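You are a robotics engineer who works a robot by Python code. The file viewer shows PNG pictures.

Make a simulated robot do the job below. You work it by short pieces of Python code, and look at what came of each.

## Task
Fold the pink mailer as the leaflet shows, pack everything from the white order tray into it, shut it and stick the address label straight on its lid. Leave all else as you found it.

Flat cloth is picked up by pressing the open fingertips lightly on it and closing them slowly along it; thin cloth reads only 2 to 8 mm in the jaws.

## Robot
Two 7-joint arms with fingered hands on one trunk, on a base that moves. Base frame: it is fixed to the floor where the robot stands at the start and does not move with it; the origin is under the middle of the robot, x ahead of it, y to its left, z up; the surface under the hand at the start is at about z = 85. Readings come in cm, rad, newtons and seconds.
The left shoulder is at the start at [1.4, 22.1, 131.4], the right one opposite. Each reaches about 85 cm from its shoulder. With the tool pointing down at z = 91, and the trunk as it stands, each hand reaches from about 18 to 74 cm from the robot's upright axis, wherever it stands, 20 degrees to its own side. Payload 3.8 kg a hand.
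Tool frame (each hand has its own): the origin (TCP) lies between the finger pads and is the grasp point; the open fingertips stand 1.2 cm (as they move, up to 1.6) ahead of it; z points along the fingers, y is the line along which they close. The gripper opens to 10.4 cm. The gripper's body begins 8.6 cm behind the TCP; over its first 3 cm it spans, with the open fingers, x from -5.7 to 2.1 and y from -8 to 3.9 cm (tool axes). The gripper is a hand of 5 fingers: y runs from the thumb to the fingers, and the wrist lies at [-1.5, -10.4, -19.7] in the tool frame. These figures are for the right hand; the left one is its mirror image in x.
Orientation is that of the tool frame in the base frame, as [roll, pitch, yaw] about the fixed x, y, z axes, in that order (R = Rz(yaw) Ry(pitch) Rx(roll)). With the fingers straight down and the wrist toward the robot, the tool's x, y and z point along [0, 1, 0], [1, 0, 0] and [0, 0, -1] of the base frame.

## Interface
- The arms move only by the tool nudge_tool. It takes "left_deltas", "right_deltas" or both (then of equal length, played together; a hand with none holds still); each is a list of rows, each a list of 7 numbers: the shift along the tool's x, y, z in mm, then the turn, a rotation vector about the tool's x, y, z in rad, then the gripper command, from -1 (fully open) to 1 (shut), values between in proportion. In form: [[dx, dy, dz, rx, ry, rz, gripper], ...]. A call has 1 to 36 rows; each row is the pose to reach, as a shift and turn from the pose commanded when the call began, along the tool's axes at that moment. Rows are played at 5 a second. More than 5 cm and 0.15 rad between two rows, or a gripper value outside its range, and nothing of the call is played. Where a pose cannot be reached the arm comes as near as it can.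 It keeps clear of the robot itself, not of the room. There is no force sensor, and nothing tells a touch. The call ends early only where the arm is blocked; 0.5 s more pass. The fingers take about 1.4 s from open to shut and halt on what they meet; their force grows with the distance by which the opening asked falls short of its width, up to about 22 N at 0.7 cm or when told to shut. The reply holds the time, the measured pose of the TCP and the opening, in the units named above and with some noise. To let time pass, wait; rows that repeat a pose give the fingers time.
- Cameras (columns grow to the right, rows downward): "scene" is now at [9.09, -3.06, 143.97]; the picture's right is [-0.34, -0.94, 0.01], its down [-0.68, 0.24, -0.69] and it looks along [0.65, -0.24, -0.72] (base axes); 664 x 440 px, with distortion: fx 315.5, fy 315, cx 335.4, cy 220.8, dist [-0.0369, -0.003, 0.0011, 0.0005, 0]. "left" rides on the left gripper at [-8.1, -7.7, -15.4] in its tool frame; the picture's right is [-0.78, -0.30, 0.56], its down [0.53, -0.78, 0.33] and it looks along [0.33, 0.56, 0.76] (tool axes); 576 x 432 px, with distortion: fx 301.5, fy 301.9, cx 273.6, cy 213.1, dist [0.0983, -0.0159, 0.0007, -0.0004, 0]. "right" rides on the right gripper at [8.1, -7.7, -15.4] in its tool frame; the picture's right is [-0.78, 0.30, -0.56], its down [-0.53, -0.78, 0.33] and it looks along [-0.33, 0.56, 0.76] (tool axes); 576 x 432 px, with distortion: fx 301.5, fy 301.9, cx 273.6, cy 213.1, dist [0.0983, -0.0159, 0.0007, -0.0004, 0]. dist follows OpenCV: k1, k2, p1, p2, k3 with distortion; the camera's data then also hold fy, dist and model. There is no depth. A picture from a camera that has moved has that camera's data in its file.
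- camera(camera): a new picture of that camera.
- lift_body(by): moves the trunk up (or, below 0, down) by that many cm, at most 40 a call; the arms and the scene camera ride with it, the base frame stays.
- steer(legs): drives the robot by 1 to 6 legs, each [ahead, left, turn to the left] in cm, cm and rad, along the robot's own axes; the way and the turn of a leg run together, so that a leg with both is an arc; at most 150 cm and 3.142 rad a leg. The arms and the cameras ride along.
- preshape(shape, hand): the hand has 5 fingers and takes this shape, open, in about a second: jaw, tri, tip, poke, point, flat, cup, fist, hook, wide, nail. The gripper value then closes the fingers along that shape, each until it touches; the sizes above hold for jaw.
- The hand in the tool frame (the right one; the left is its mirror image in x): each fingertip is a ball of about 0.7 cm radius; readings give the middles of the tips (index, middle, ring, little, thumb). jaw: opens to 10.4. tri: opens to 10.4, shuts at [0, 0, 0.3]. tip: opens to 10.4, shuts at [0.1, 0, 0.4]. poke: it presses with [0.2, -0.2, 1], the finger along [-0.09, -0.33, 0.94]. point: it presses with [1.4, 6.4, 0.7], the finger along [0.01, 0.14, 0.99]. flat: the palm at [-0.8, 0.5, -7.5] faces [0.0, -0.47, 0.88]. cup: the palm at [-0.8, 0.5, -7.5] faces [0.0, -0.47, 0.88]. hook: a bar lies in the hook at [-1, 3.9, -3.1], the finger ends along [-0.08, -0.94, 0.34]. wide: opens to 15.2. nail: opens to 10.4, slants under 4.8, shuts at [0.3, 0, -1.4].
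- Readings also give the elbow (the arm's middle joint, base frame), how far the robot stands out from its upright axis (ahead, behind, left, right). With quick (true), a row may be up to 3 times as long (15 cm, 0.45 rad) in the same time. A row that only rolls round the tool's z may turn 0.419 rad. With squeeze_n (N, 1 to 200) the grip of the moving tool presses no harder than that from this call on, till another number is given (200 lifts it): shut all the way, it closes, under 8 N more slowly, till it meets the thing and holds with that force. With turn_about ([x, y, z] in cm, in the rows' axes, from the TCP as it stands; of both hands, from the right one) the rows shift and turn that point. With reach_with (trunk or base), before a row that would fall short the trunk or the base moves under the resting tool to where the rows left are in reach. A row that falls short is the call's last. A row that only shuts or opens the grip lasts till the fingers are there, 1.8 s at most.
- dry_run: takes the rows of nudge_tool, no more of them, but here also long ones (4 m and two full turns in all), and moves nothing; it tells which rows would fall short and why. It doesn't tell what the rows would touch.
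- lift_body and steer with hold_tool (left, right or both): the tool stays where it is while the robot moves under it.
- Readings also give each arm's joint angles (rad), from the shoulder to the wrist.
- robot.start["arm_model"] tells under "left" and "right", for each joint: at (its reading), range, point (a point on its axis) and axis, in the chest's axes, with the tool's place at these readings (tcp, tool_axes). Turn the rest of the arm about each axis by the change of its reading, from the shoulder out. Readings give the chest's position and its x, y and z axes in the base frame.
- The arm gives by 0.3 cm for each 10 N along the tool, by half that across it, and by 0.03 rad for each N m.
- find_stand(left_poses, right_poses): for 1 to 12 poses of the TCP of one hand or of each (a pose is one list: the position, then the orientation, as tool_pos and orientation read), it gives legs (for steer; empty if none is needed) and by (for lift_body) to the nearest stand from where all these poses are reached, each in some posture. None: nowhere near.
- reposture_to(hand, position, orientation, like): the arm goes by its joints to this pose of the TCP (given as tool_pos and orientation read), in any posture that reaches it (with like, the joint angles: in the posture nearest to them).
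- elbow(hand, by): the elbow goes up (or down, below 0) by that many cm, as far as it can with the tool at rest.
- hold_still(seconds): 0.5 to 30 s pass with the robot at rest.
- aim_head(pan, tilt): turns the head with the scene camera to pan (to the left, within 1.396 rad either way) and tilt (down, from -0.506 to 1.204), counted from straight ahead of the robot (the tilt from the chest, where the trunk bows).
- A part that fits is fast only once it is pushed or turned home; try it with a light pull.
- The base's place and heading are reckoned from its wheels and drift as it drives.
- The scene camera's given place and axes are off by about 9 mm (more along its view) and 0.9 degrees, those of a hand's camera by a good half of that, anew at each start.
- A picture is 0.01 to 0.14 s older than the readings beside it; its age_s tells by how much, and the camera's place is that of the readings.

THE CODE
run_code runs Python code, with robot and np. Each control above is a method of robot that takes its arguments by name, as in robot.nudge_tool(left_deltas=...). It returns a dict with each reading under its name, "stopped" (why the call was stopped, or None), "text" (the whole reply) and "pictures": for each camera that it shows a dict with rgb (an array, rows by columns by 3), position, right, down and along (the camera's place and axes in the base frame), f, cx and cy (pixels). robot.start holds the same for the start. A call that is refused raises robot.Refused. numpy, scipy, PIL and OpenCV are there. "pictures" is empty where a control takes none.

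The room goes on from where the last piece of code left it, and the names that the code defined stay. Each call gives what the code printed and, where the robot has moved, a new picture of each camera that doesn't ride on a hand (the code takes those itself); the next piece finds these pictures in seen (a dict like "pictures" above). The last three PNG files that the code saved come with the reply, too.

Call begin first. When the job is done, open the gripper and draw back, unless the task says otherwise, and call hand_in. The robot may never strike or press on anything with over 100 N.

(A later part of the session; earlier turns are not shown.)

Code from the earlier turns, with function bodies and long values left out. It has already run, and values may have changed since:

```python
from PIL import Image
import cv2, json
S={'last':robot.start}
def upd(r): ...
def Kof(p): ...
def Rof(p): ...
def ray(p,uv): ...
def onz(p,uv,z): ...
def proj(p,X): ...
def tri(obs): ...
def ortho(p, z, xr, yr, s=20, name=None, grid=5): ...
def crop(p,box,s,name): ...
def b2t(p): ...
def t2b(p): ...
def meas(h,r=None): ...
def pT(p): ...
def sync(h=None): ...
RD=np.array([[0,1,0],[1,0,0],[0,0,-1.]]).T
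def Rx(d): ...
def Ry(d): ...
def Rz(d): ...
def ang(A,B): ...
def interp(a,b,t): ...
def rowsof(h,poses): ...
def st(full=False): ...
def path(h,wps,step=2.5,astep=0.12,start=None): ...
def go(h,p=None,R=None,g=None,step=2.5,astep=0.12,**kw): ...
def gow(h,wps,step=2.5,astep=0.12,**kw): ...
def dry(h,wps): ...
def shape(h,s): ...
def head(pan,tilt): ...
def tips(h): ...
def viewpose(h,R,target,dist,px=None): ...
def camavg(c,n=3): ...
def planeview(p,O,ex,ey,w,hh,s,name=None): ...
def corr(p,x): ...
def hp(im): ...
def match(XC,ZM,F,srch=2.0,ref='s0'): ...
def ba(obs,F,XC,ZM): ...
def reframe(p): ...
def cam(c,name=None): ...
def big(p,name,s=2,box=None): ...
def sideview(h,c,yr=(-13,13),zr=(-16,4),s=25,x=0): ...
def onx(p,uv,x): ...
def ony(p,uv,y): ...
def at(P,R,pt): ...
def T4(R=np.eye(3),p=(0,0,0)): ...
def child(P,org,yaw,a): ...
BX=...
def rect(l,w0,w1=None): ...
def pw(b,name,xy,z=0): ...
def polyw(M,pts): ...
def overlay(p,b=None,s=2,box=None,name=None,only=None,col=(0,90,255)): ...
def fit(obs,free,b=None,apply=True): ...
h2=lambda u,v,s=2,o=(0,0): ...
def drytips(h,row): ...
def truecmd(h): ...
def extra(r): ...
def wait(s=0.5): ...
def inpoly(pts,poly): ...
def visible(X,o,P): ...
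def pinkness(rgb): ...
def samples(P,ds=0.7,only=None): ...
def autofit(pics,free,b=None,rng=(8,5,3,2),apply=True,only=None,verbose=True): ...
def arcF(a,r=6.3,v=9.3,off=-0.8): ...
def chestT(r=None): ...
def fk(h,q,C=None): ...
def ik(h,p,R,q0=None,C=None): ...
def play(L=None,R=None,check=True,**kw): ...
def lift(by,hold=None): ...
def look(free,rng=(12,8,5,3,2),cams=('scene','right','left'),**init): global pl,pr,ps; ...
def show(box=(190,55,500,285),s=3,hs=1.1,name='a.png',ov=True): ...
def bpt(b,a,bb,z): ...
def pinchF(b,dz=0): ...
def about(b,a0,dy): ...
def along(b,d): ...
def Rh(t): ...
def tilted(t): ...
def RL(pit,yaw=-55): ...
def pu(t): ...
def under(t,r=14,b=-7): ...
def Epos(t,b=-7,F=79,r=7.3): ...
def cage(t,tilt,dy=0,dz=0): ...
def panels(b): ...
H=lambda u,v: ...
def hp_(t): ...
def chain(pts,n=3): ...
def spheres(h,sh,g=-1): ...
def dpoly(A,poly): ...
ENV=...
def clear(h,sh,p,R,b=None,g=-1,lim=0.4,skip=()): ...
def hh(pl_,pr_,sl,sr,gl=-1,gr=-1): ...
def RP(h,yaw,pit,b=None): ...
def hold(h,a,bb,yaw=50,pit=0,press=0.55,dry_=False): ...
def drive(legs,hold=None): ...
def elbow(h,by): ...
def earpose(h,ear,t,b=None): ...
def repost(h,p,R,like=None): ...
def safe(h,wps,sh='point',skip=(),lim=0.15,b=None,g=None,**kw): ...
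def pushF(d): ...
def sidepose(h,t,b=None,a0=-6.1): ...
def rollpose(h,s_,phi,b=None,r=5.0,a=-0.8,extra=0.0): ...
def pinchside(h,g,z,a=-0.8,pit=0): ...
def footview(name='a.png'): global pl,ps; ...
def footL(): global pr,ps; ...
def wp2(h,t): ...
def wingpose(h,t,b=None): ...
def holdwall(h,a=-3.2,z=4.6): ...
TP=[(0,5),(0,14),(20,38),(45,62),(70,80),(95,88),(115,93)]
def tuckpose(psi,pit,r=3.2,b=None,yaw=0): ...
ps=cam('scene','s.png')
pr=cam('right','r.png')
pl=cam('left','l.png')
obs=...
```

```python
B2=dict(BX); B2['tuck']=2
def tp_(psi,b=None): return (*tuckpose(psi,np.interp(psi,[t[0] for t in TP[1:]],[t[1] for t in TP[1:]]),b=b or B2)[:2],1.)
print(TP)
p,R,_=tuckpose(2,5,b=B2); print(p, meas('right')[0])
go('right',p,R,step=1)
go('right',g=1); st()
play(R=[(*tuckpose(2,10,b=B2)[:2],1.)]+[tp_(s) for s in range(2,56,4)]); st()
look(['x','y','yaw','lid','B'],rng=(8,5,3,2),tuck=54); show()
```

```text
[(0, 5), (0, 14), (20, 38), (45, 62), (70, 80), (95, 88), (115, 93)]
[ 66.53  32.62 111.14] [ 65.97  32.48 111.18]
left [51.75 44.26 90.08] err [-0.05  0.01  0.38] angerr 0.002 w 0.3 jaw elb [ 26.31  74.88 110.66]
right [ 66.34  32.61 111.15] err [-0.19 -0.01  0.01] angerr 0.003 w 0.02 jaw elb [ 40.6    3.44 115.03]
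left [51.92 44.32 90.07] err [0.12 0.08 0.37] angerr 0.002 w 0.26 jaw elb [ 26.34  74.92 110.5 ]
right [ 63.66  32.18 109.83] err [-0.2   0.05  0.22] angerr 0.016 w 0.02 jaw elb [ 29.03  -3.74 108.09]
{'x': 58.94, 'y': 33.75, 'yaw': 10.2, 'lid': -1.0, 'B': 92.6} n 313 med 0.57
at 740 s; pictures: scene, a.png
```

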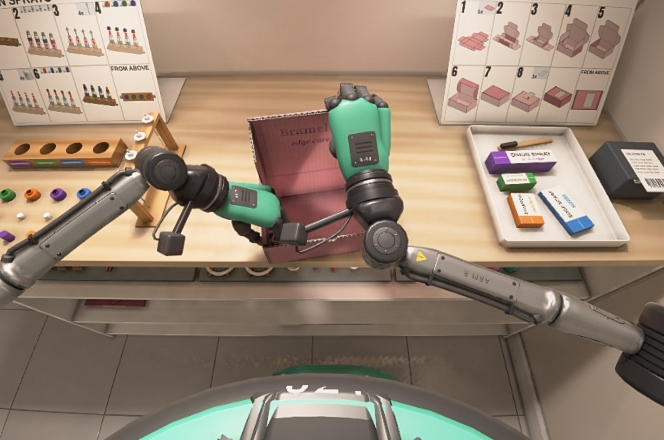

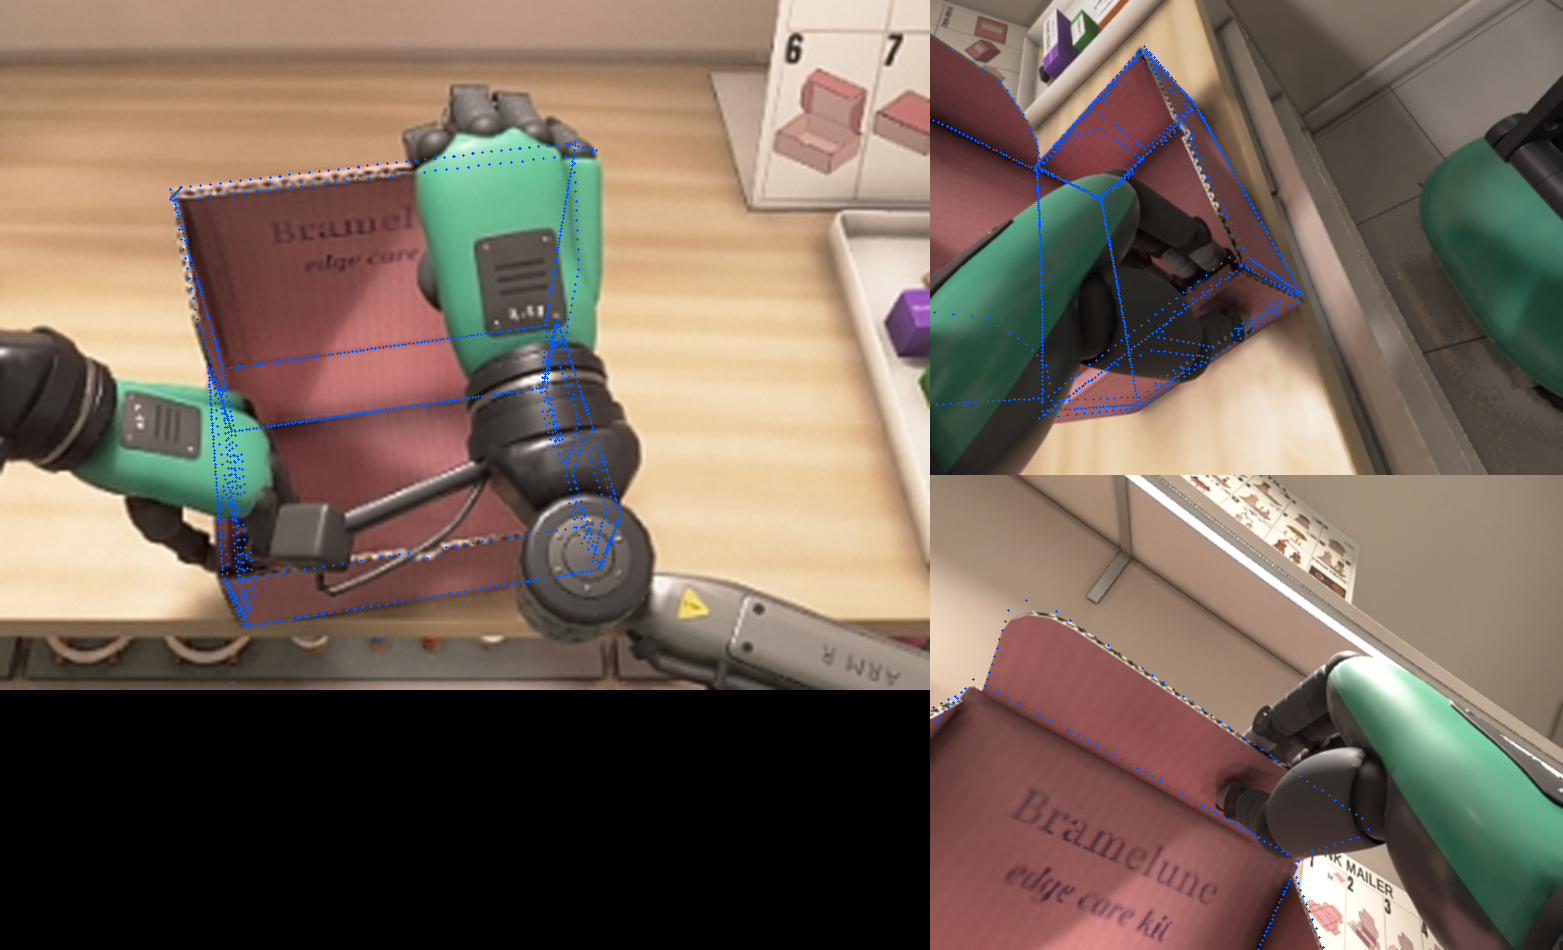

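```python
play(R=[tp_(s) for s in range(54,101,4)]); st()
look(['x','y','yaw','lid','B','tuck'],rng=(8,5,3,2),tuck=98); show()
```

```text
left [51.89 44.3  90.06] err [0.09 0.06 0.36] angerr 0.002 w 0.32 jaw elb [ 26.34  74.92 110.5 ]
right [ 63.17  31.91 107.59] err [-0.12 -0.12  0.41] angerr 0.013 w 0.02 jaw elb [ 29.26  -1.27 106.77]
{'x': 59.08, 'y': 33.81, 'yaw': 10.4, 'lid': -1.5, 'B': 92.6, 'tuck': 94.2} n 354 med 0.46
at 743 s; pictures: scene, a.png
```

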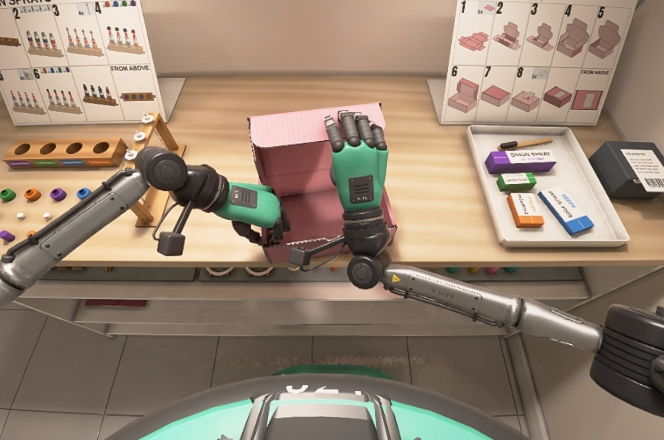

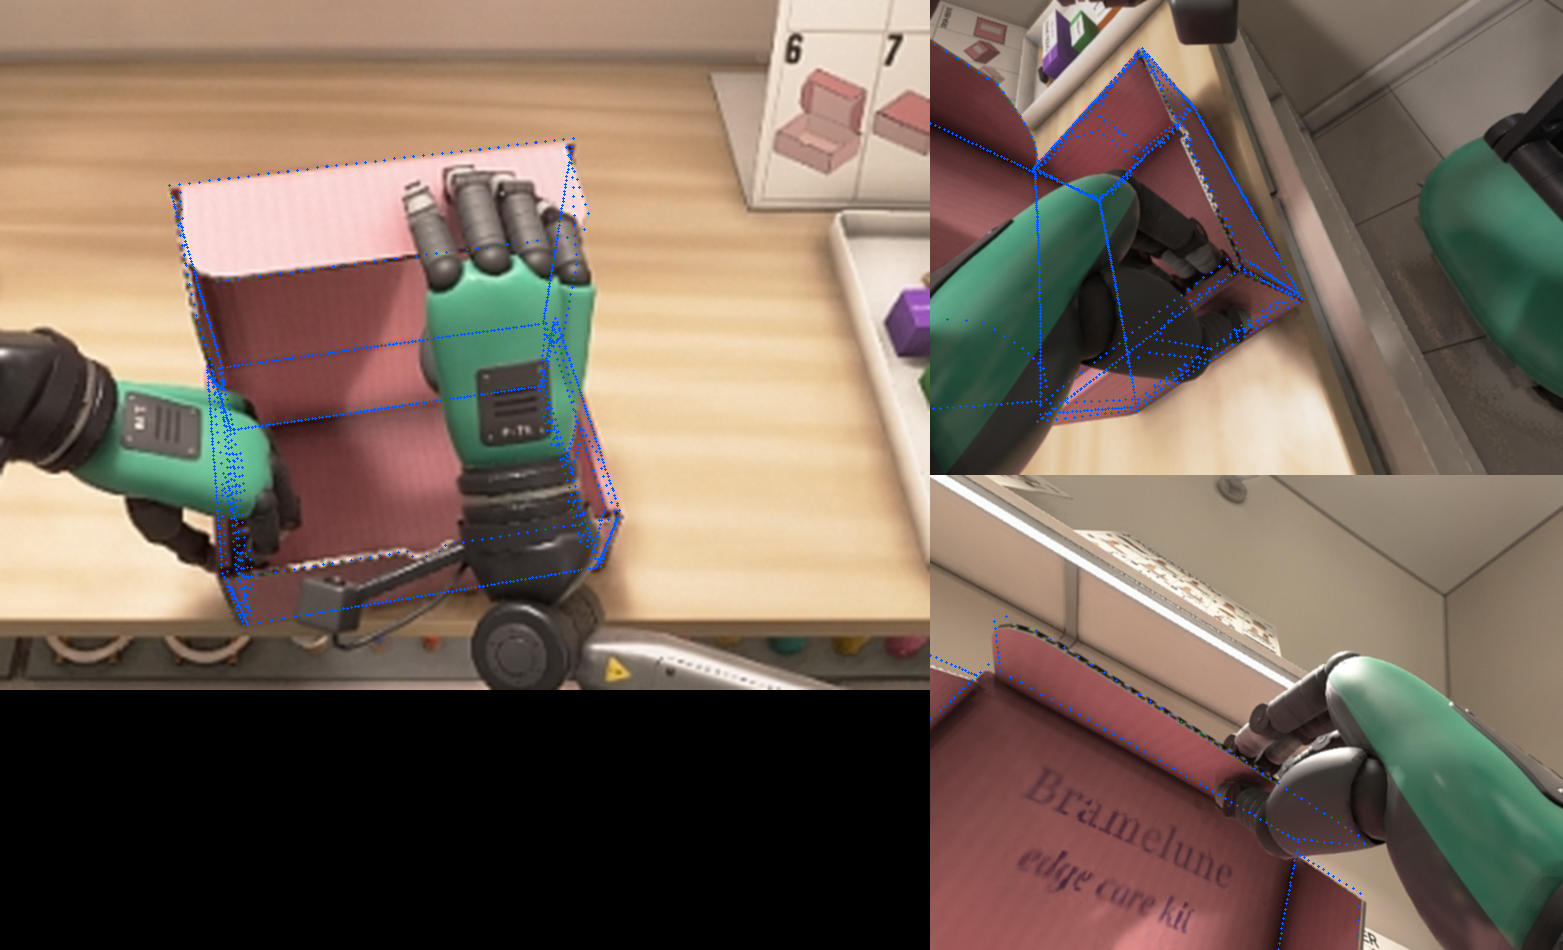

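```python
play(R=[tp_(s) for s in (100,103,106,108)]); st()
look(['lid','B','tuck'],rng=(8,5,3,2),tuck=103)
play(R=[tp_(s) for s in range(104,77,-4)]); 
go('right',g=0.25); st()
look(['x','y','yaw','lid','B','tuck'],rng=(12,8,5,3,2),tuck=76); show()
```

```text
left [52.03 44.19 90.02] err [ 0.23 -0.05  0.32] angerr 0.004 w 0.29 jaw elb [ 26.34  74.92 110.5 ]
right [ 63.25  31.99 107.02] err [-0.17 -0.06  0.4 ] angerr 0.009 w 0.02 jaw elb [ 29.7   -0.4  106.25]
{'lid': -4.0, 'B': 93.5, 'tuck': 105.4} n 348 med 0.55
left [51.93 44.23 90.05] err [ 0.13 -0.01  0.35] angerr 0.002 w 0.34 jaw elb [ 26.13  74.72 110.55]
right [ 63.16  32.16 108.33] err [-0.14  0.14  0.12] angerr 0.005 w 4.02 jaw elb [ 28.65  -2.26 106.62]
{'x': 59.06, 'y': 34.29, 'yaw': 8.5, 'lid': -6.8, 'B': 96.0, 'tuck': 70.8} n 295 med 0.50
at 748 s; pictures: scene, a.png
```

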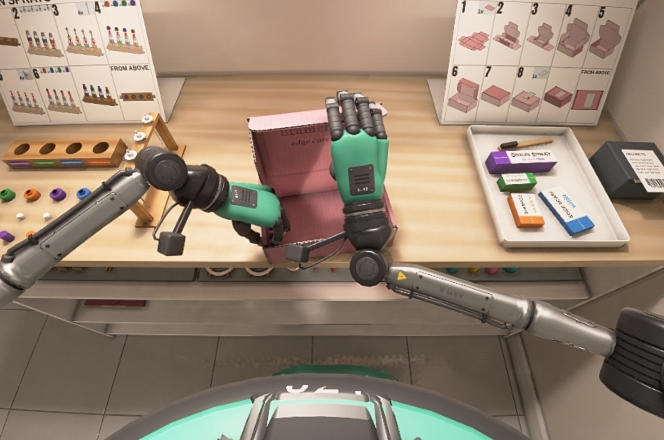

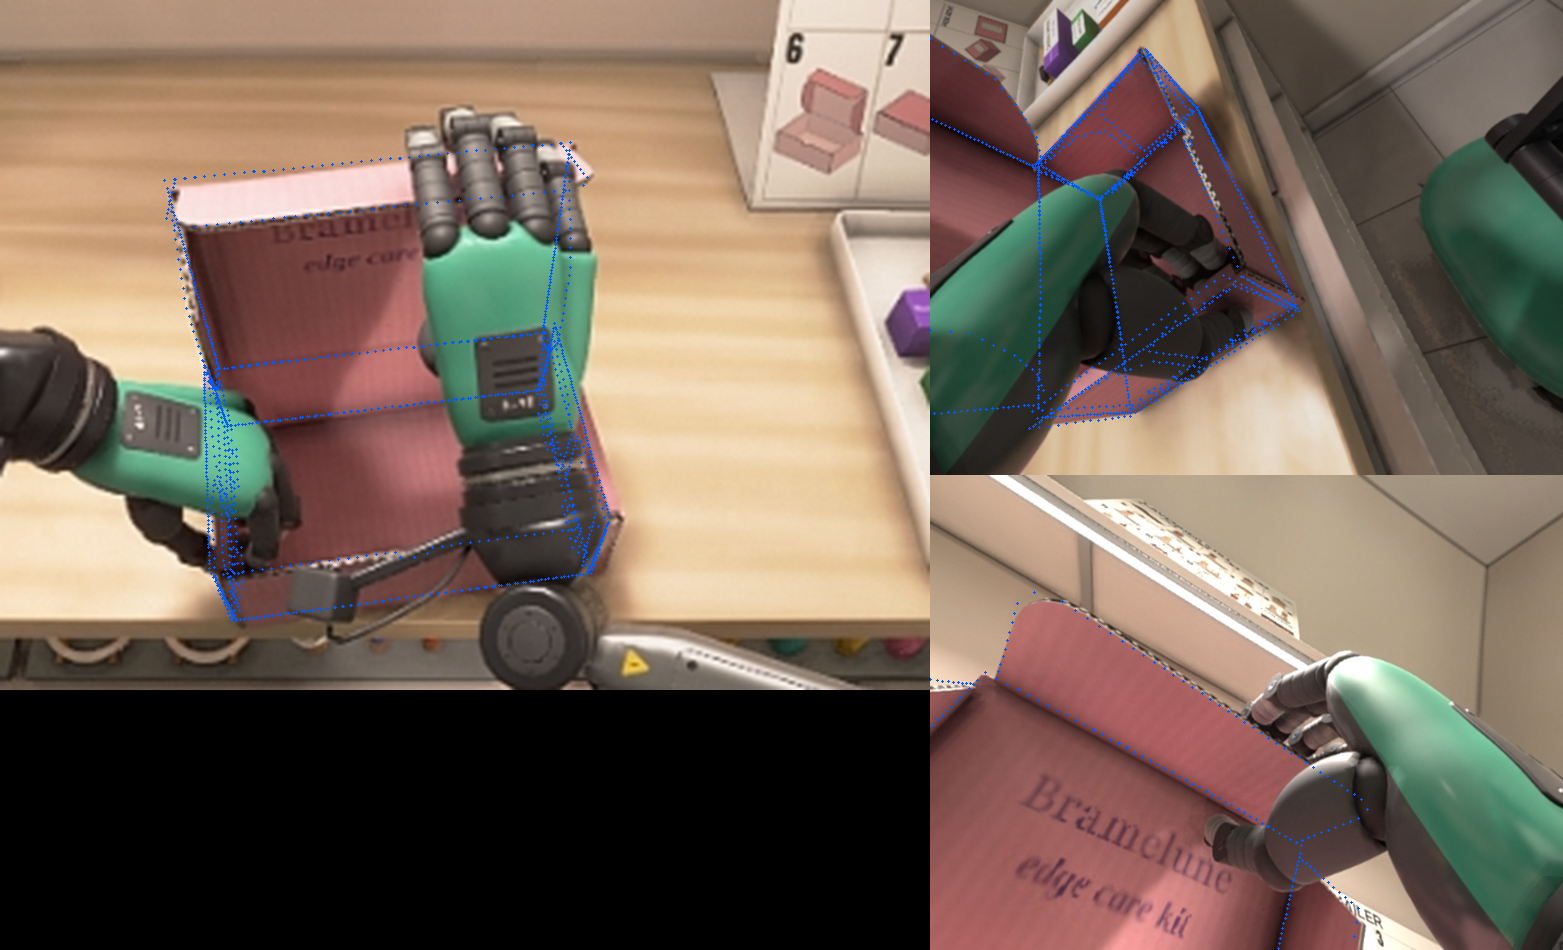

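```python
p,R=truecmd('right')[:2]
d=Rz(10)@np.array([-np.cos(np.radians(15)),0,np.sin(np.radians(15))])
gow('right',[(p+d*9,R)])
p2=np.array([54,12,113.]); R2=Ry(-40)@RD
print(dry('right',[(p2,R2)]))
gow('right',[(p2,R2)]); st()
look(['x','y','yaw','lid','B','tuck','F'],rng=(12,8,5,3,2),x=58.97,y=33.77,yaw=10.3,B=91,lid=0,tuck=71); show()
```

```text
right hand would fall short: row 1 (row 1: joint 4 at its end (1 is at the shoulder); short by 9.5 cm and 0.384 rad; the last pose is in reach with the trunk moved by -30.0 cm; with reach_with the robot looks for a place from which the rows are in reach)
right fingertips at the last pose, as now bent (base frame): [[57.0, -8.5, 114.4], [56.5, -10.1, 114.5], [55.6, -11.6, 114.8], [54.5, -12.7, 115.8], [52.9, -7.5, 111.0]]
Traceback (most recent call last):
  File "code119", line 6, in <module>
    gow('right',[(p2,R2)]); st()
    ~~~^^^^^^^^^^^^^^^^^^^
  File "code4", line 73, in gow
    return play(**{h[0].upper():path(h,wps,step,astep)},**kw)
  File "code38", line 29, in play
    if 'every row is in reach' not in tx.split('\n')[0] or 'fall short' in tx: raise RuntimeError('dry: '+tx.split('fingertips')[0][:500])
                                                                               ^^^^^^^^^^^^^^^^^^^^^^^^^^^^^^^^^^^^^^^^^^^^^^^^^^^^^^^^^^^
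RuntimeError: dry: right hand would fall short: row 5, 6, 7, 8 (row 5: joint 4 at its end (1 is at the shoulder); short by 2.5 cm and 0.105 rad; the last pose is in reach with the trunk moved by -30.0 cm; with reach_with the robot looks for a place from which the rows are in reach)
right
at 750 s; pictures: scene
```

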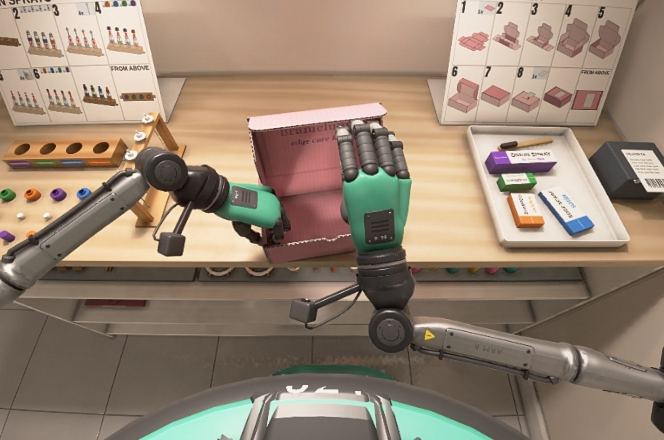

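```python
print(ENV)
look(['x','y','yaw','lid','B','tuck','F'],rng=(12,8,5,3,2),x=58.97,y=33.77,yaw=10.3,B=91,lid=0,tuck=71)
pa=np.array([57,12,104.]); Ra=Ry(-55)@RD
pb=np.array([63,2,103.]); Rb=Rz(15)@Ry(-10)@RD
for w in ([(pa,Ra)],[(pa,Ra),(pb,Rb)]): print(dry('right',w))
show()
```

```text
{'table': ((49.9, -42, 80), (109, 200, 85)), 'tray': ((52, -28.5, 85), (86.5, -1.3, 90)), 'rack': ((57.3, 70.3, 85), (81.5, 75, 98.5)), 'leaflet': ((88, -31, 85), (108, 5.5, 110)), 'wall': ((-50, -60, 0), (120, -42, 200)), 'disp': ((63, -40, 85), (78, -28.5, 93)), 'rackfoot': ((57.3, 68, 85), (81.5, 75, 86.5))}
{'x': 58.88, 'y': 34.12, 'yaw': 10.1, 'lid': -2.4, 'B': 92.9, 'tuck': 67.5, 'F': 90.5} n 330 med 0.42
every row is in reach
right fingertips at the last pose, as now bent (base frame): [[59.4, -9.4, 105.9], [58.9, -11.0, 106.0], [57.9, -12.5, 106.2], [56.6, -13.5, 107.1], [56.2, -8.8, 101.6]]
every row is in reach
right fingertips at the last pose, as now bent (base frame): [[62.2, -20.5, 103.1], [62.1, -22.2, 103.1], [61.9, -23.9, 103.5], [61.7, -25.2, 104.7], [56.8, -20.5, 102.2]]
at 750 s; pictures: scene, a.png
```

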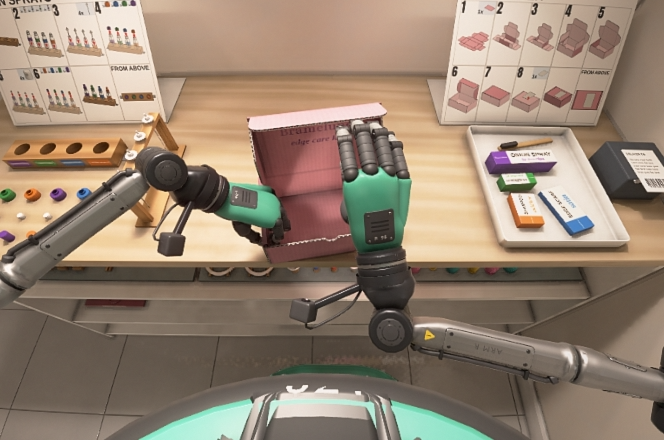

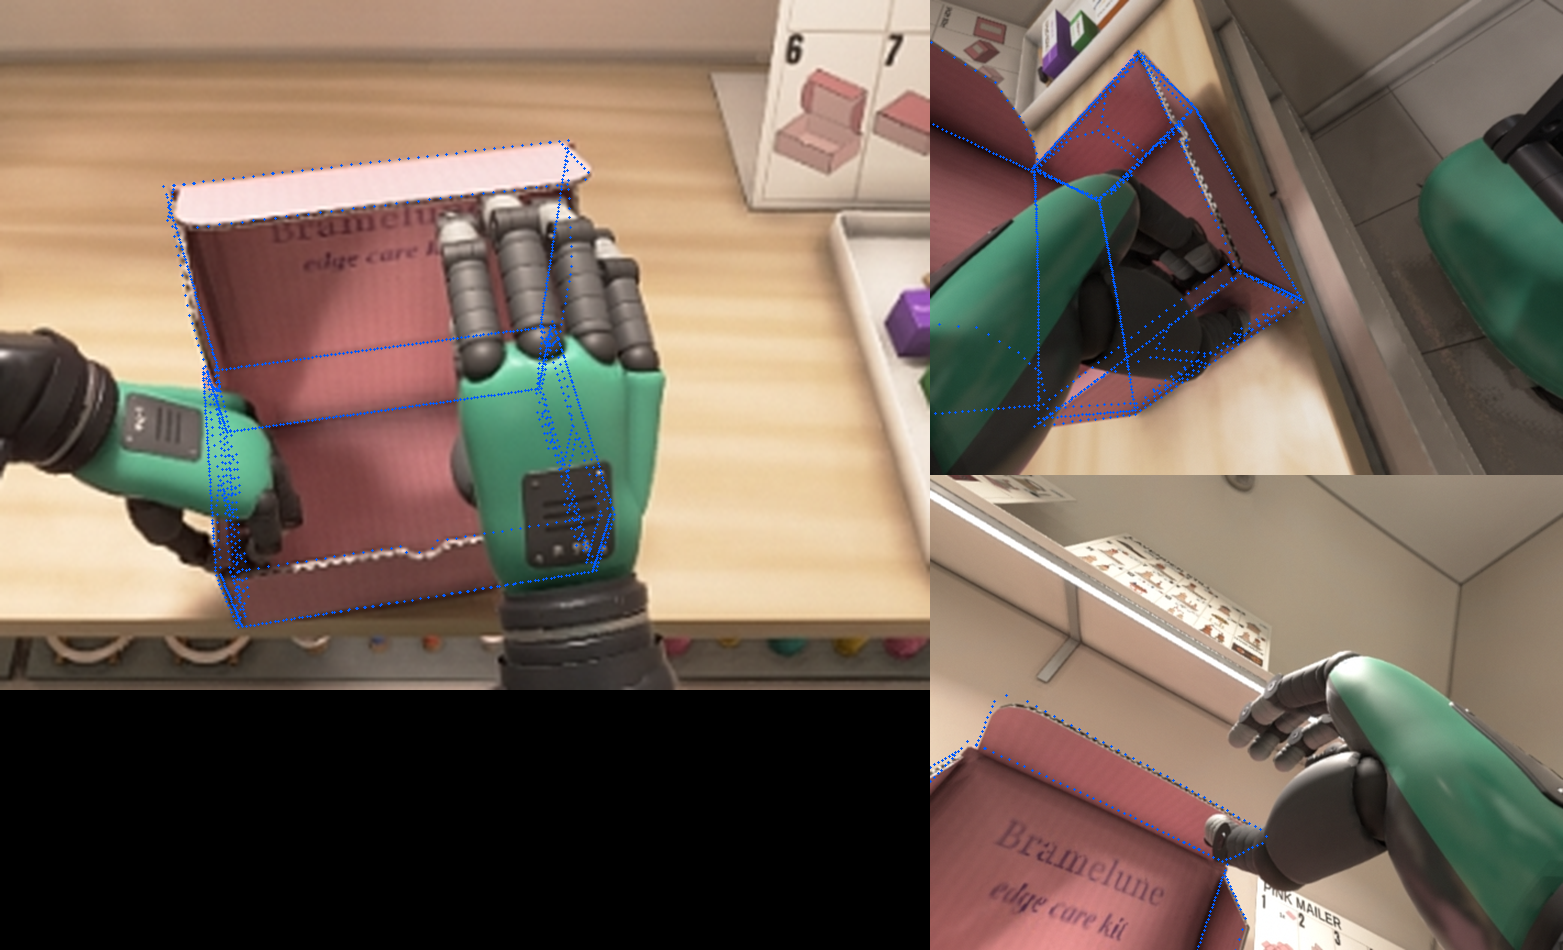

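```python
pb=np.array([63,-6,103.])
safe('right',[(pa,Ra),(pb,Rb)],sh='jaw',lim=0.5)
pL,RL=truecmd('left')[:2]
c0=np.array([58.95,33.9,0]); c1=np.array([62,24,0])
rows=[(pL+[0,0,0.35],RL,1.)]
for s in np.linspace(0,1,13)[1:]:
    Q=Rz(-10.2*s); rows.append((c0+(c1-c0)*s+Q@(pL+[0,0,0.35]-c0),Q@RL,1.))
print([clear('left','jaw',r[0],r[1],g=1,lim=0.5,skip=[(k,n) for k in spheres('left','jaw',1) for n in panels(BX)]) for r in rows[::4]])
play(L=rows); st()
look(['x','y','yaw','lid','B','tuck','F'],rng=(12,8,5,3,2),x=62,y=24,yaw=0); show(box=(230,50,540,280))
```

```text
[{}, {}, {}, {}]
left [56.69 35.46 90.09] err [-0.15 -0.02  0.03] angerr 0.003 w 0.27 jaw elb [ 33.51  66.56 108.51]
right [ 63.26  -6.1  102.95] err [ 0.26 -0.1  -0.05] angerr 0.001 w 4.02 jaw elb [ 19.24 -18.12 129.39]
{'x': 62.47, 'y': 24.2, 'yaw': 2.2, 'lid': -1.3, 'B': 92.1, 'tuck': 66.0, 'F': 90.3} n 445 med 0.24
at 757 s; pictures: scene, a.png
```

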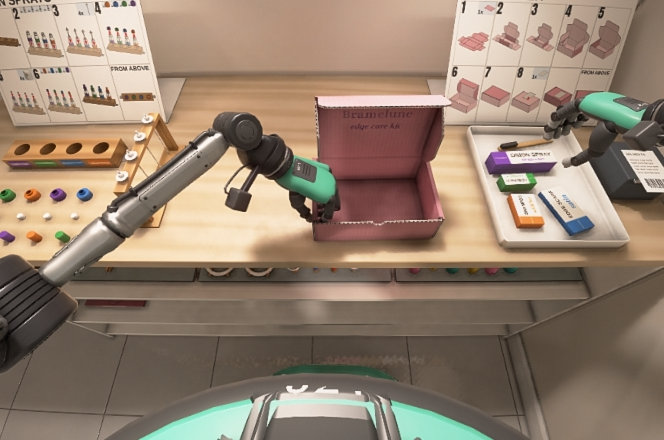

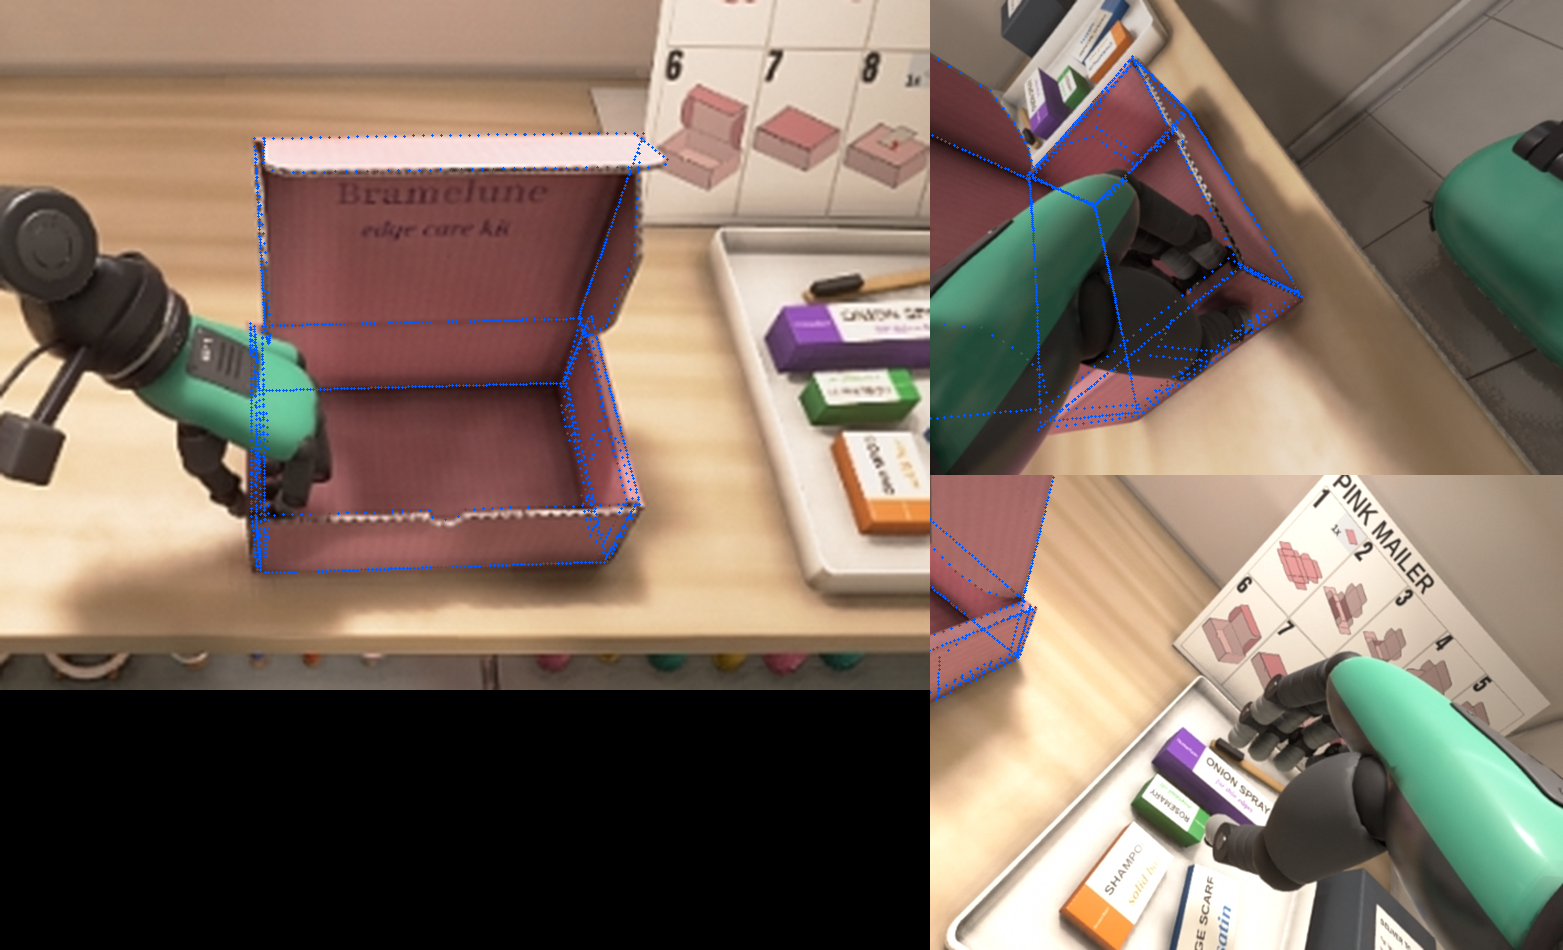

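```python
go('left',g=0.3)
pL,RL=truecmd('left')[:2]
w=[(pL+[0,0,3],RL),(pL+[-1.5,0.5,5.5],RL),(pL+[-3,10,9],RL)]
for q in path('left',w,1.5): print(q[0].round(1),clear('left','jaw',q[0],q[1],g=0.3,lim=0.6))
```

```text
[56.8 35.5 91.1] {}
[56.8 35.5 92.1] {'palm/wL': 0.6}
[56.9 35.5 93.1] {'palm/wL': 0.6}
[56.1 35.7 94.4] {}
[55.4 36.  95.6] {}
[55.1 37.3 96.1] {}
[54.9 38.7 96.6] {}
[54.7 40.1 97.1] {}
[54.5 41.4 97.6] {}
[54.3 42.8 98.1] {}
[54.1 44.1 98.6] {}
[53.9 45.5 99.1] {}
at 759 s; pictures: scene
```

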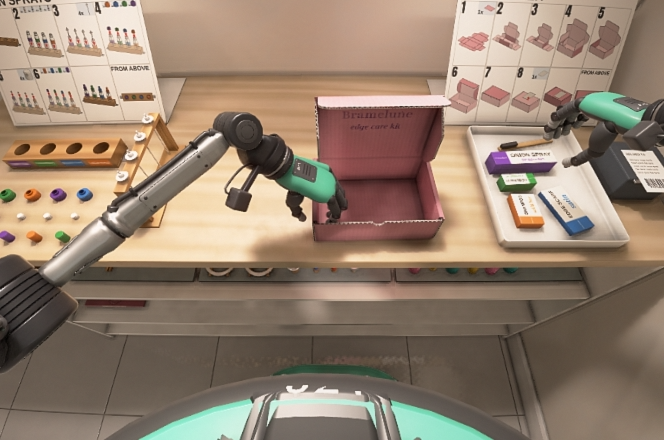

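```python
gow('left',w+[(np.array([50,60,102.]),Rz(-70)@RD)])
st(True)
drive([[2.5,-12,0]],hold='right'); st(True)
```

```text
left [ 50.06  60.04 101.94] err [ 0.06  0.04 -0.06] angerr 0.003 w 3.64 jaw elb [ 17.62  83.5  123.26]
   q [-0.428, 1.314, 0.295, 2.143, 1.756, -1.094, -0.845] z [-0. -0. -1.] y [ 0.34 -0.94  0.  ]
right [ 63.24  -6.08 102.99] err [ 0.24 -0.08 -0.01] angerr 0.003 w 4.02 jaw elb [ 19.2  -18.49 129.19]
   q [0.049, 1.566, -0.3, 1.901, 1.374, -0.497, 0.136] z [ 0.17  0.05 -0.98] y [0.95 0.25 0.18]
chest [ 13.3   33.01 130.08] [0.9274, -0.3734, -0.0203] base [15.72 32.83  0.  ] -0.01419999999999999 [-37.4, 8.3] [54.1, 33.7, 57.9, 57.4] t 762.8
[] None
left [ 52.31  48.13 102.04] err [ 0.11 -0.07  0.02] angerr 0.001 w 3.64 jaw elb [ 19.61  71.76 123.09]
   q [-0.424, 1.318, 0.284, 2.142, 1.756, -1.087, -0.845] z [-0. -0. -1.] y [ 0.34 -0.94 -0.  ]
right [ 63.01  -5.76 103.05] err [ 0.12 -0.09 -0.05] angerr 0.001 w 4.02 jaw elb [ 22.92 -28.91 122.2 ]
   q [0.169, 1.309, -0.368, 2.187, 0.826, -0.819, 0.579] z [ 0.17  0.05 -0.98] y [0.95 0.25 0.17]
chest [ 15.52  21.17 130.43] [0.9279, -0.3723, -0.0196] base [17.75 20.99  0.  ] -0.012199999999999989 [-37.4, 8.3] [51.5, 35.6, 57.9, 57.6] t 766.5
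at 766 s; pictures: scene
```

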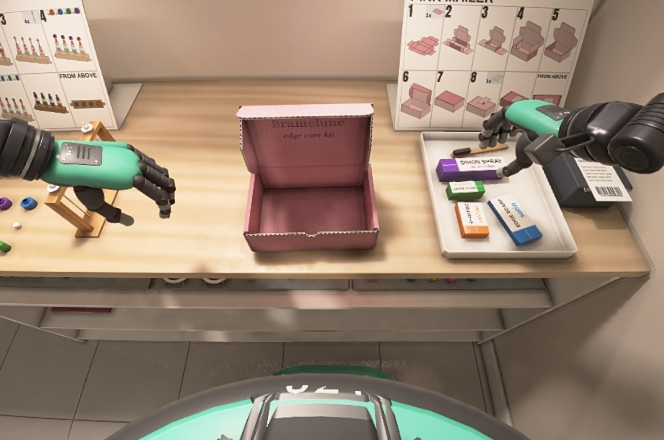

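```python
elbow('right',-8); st(True)
for R,tg,ds,px in [(Rz(0)@Ry(10)@RD,(68,-12,87),32,(150,230)),(Rz(0)@RD,(76,-12,87),28,(170,200)),(Rz(-15)@Ry(0)@RD,(63,-13,87),30,(150,240)),(Rz(-30)@RD,(68,-13,87),34,(160,220))]:
    p,cp,dw=viewpose('right',R,tg,ds,px); print(p.round(1),cp.round(1),dw.round(2),clear('right','jaw',p,R,g=0.25,lim=2), dry('right',[(p,R)]).split('\n')[0][:100])
```

```text
[] None [0.0, 1.033, -0.094, 2.187, 0.799, -1.004, 0.354]
left [ 52.3   48.13 102.05] err [ 0.1  -0.06  0.03] angerr 0.001 w 3.64 jaw elb [ 19.61  71.76 123.09]
   q [-0.424, 1.318, 0.284, 2.142, 1.756, -1.087, -0.845] z [-0. -0. -1.] y [ 0.34 -0.94 -0.  ]
right [ 62.99  -5.78 103.06] err [ 0.11 -0.1  -0.04] angerr 0.004 w 4.02 jaw elb [ 21.81 -26.15 115.09]
   q [0.0, 1.033, -0.094, 2.187, 0.799, -1.004, 0.354] z [ 0.17  0.05 -0.98] y [0.95 0.25 0.18]
chest [ 15.5   21.17 130.43] [0.9279, -0.3723, -0.0194] base [17.75 20.99  0.  ] -0.012199999999999989 [-37.4, 8.3] [51.5, 35.6, 57.9, 55.0] t 767.5
[ 66.6 -18.9 101.9] [ 61.7 -10.8 118.4] [ 0.2  -0.04 -0.98] {} every row is in reach
[ 70.7 -19.1  96.4] [ 63.  -11.  111.8] [ 0.46 -0.04 -0.89] {} every row is in reach
[ 58.9 -18.6  99.8] [ 53.6  -8.8 115.2] [ 0.31 -0.14 -0.94] {} every row is in reach
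[ 59.6 -15.7 102.7] [ 56.9  -4.8 118.1] [ 0.33 -0.24 -0.92] {} every row is in reach
at 767 s; pictures: scene
```

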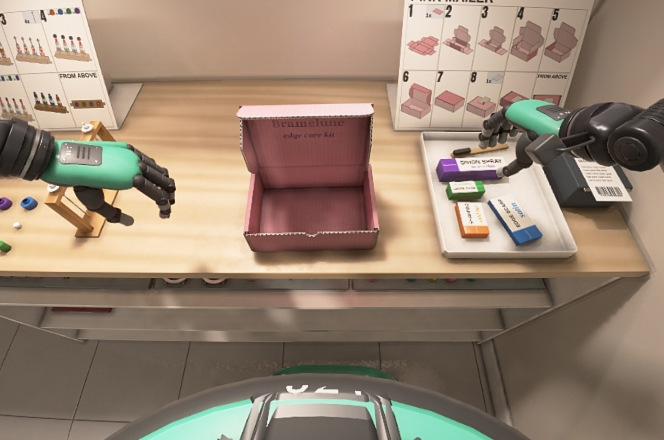

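```python
go('right',np.array([65,-13,102.]),Rz(0)@Ry(0)@RD); st(True)
T1=cam('right')
go('right',np.array([66.6,-18.9,101.9]),Ry(10)@RD); st(True)
T2=camavg('right',4); Ts=camavg('scene',4)
Image.fromarray(cv2.resize(T2['rgb'],None,fx=2,fy=2,interpolation=cv2.INTER_CUBIC)).save('a.png')
ortho(T2,87.5,(50,88),(-32,2),s=24,name='b.png');
```

```text
left [ 52.28  48.25 101.94] err [ 0.07  0.05 -0.08] angerr 0.001 w 3.64 jaw elb [ 19.61  71.76 123.09]
   q [-0.424, 1.318, 0.283, 2.142, 1.756, -1.087, -0.845] z [-0. -0. -1.] y [ 0.34 -0.94 -0.  ]
right [ 64.98 -12.88 101.97] err [-0.02  0.12 -0.03] angerr 0.001 w 4.02 jaw elb [ 24.3  -25.56 115.17]
   q [0.187, 1.021, -0.161, 1.991, 0.803, -1.223, 0.454] z [ 0. -0. -1.] y [ 1. -0.  0.]
chest [ 15.52  21.15 130.43] [0.9279, -0.3723, -0.0196] base [17.75 20.99  0.  ] -0.012199999999999989 [-37.4, 8.3] [53.9, 35.6, 57.9, 54.6] t 769.2
left [ 52.3   48.25 101.93] err [ 0.09  0.05 -0.09] angerr 0.001 w 3.64 jaw elb [ 19.61  71.76 123.09]
   q [-0.424, 1.318, 0.284, 2.142, 1.754, -1.087, -0.845] z [-0. -0. -1.] y [ 0.34 -0.94 -0.  ]
right [ 66.7  -18.76 101.76] err [ 0.1   0.14 -0.14] angerr 0.007 w 4.02 jaw elb [ 27.74 -25.29 116.27]
   q [0.422, 0.995, -0.246, 1.693, 0.958, -1.365, 0.229] z [-0.17  0.01 -0.98] y [ 0.98  0.   -0.17]
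chest [ 15.56  21.15 130.43] [0.9279, -0.3723, -0.0199] base [17.75 20.99  0.  ] -0.012199999999999989 [-37.4, 8.3] [56.1, 35.6, 57.9, 53.5] t 770.2
at 770 s; pictures: scene, a.png, b.png
```

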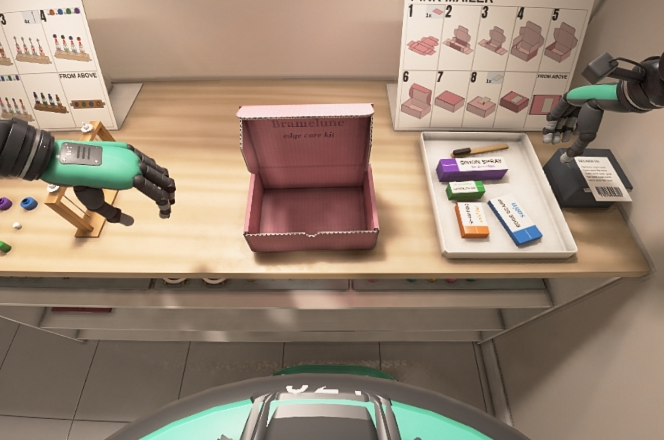

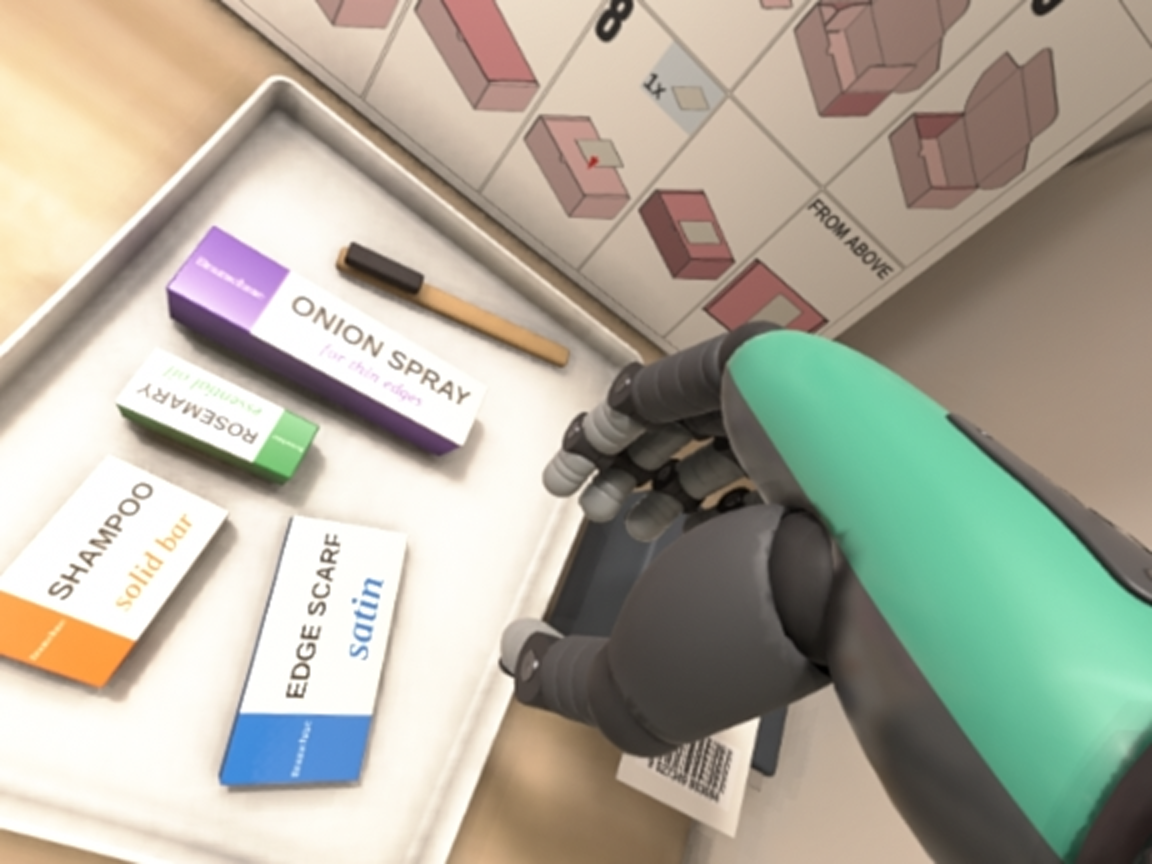

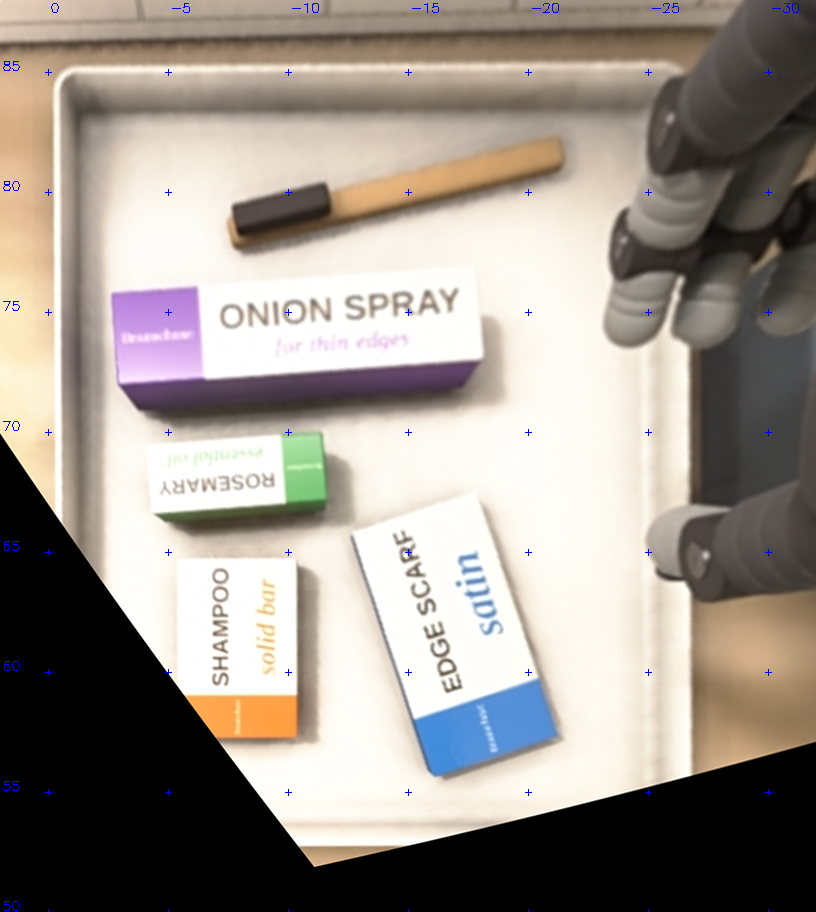

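```python
R=Rz(10)@Ry(-28)@RD
p,cp,dw=viewpose('right',R,(66,-12,87),30,(165,215)); print(p.round(1),cp.round(1),dw.round(2),clear('right','jaw',p,R,g=0.25,lim=2), dry('right',[(p,R)]).split('\n')[0][:100])
q=ik('right',p,R,np.array(S['last']['right_joint angles'])); print(q)
Image.fromarray(cv2.resize(Ts['rgb'][120:270,410:650],None,fx=5,fy=5,interpolation=cv2.INTER_CUBIC)).save('a.png')
Image.fromarray(cv2.resize(T1['rgb'],None,fx=2,fy=2,interpolation=cv2.INTER_CUBIC)).save('b.png')
```

```text
[ 57.4 -20.2  95.1] [ 42.2 -14.7 105.1] [ 0.79  0.09 -0.6 ] {} every row is in reach
(array([ 0.17,  1.76, -1.05,  1.99,  1.79,  0.49, -0.31]), np.float64(0.0007929716724558532))
at 770 s; pictures: scene, a.png, b.png
```

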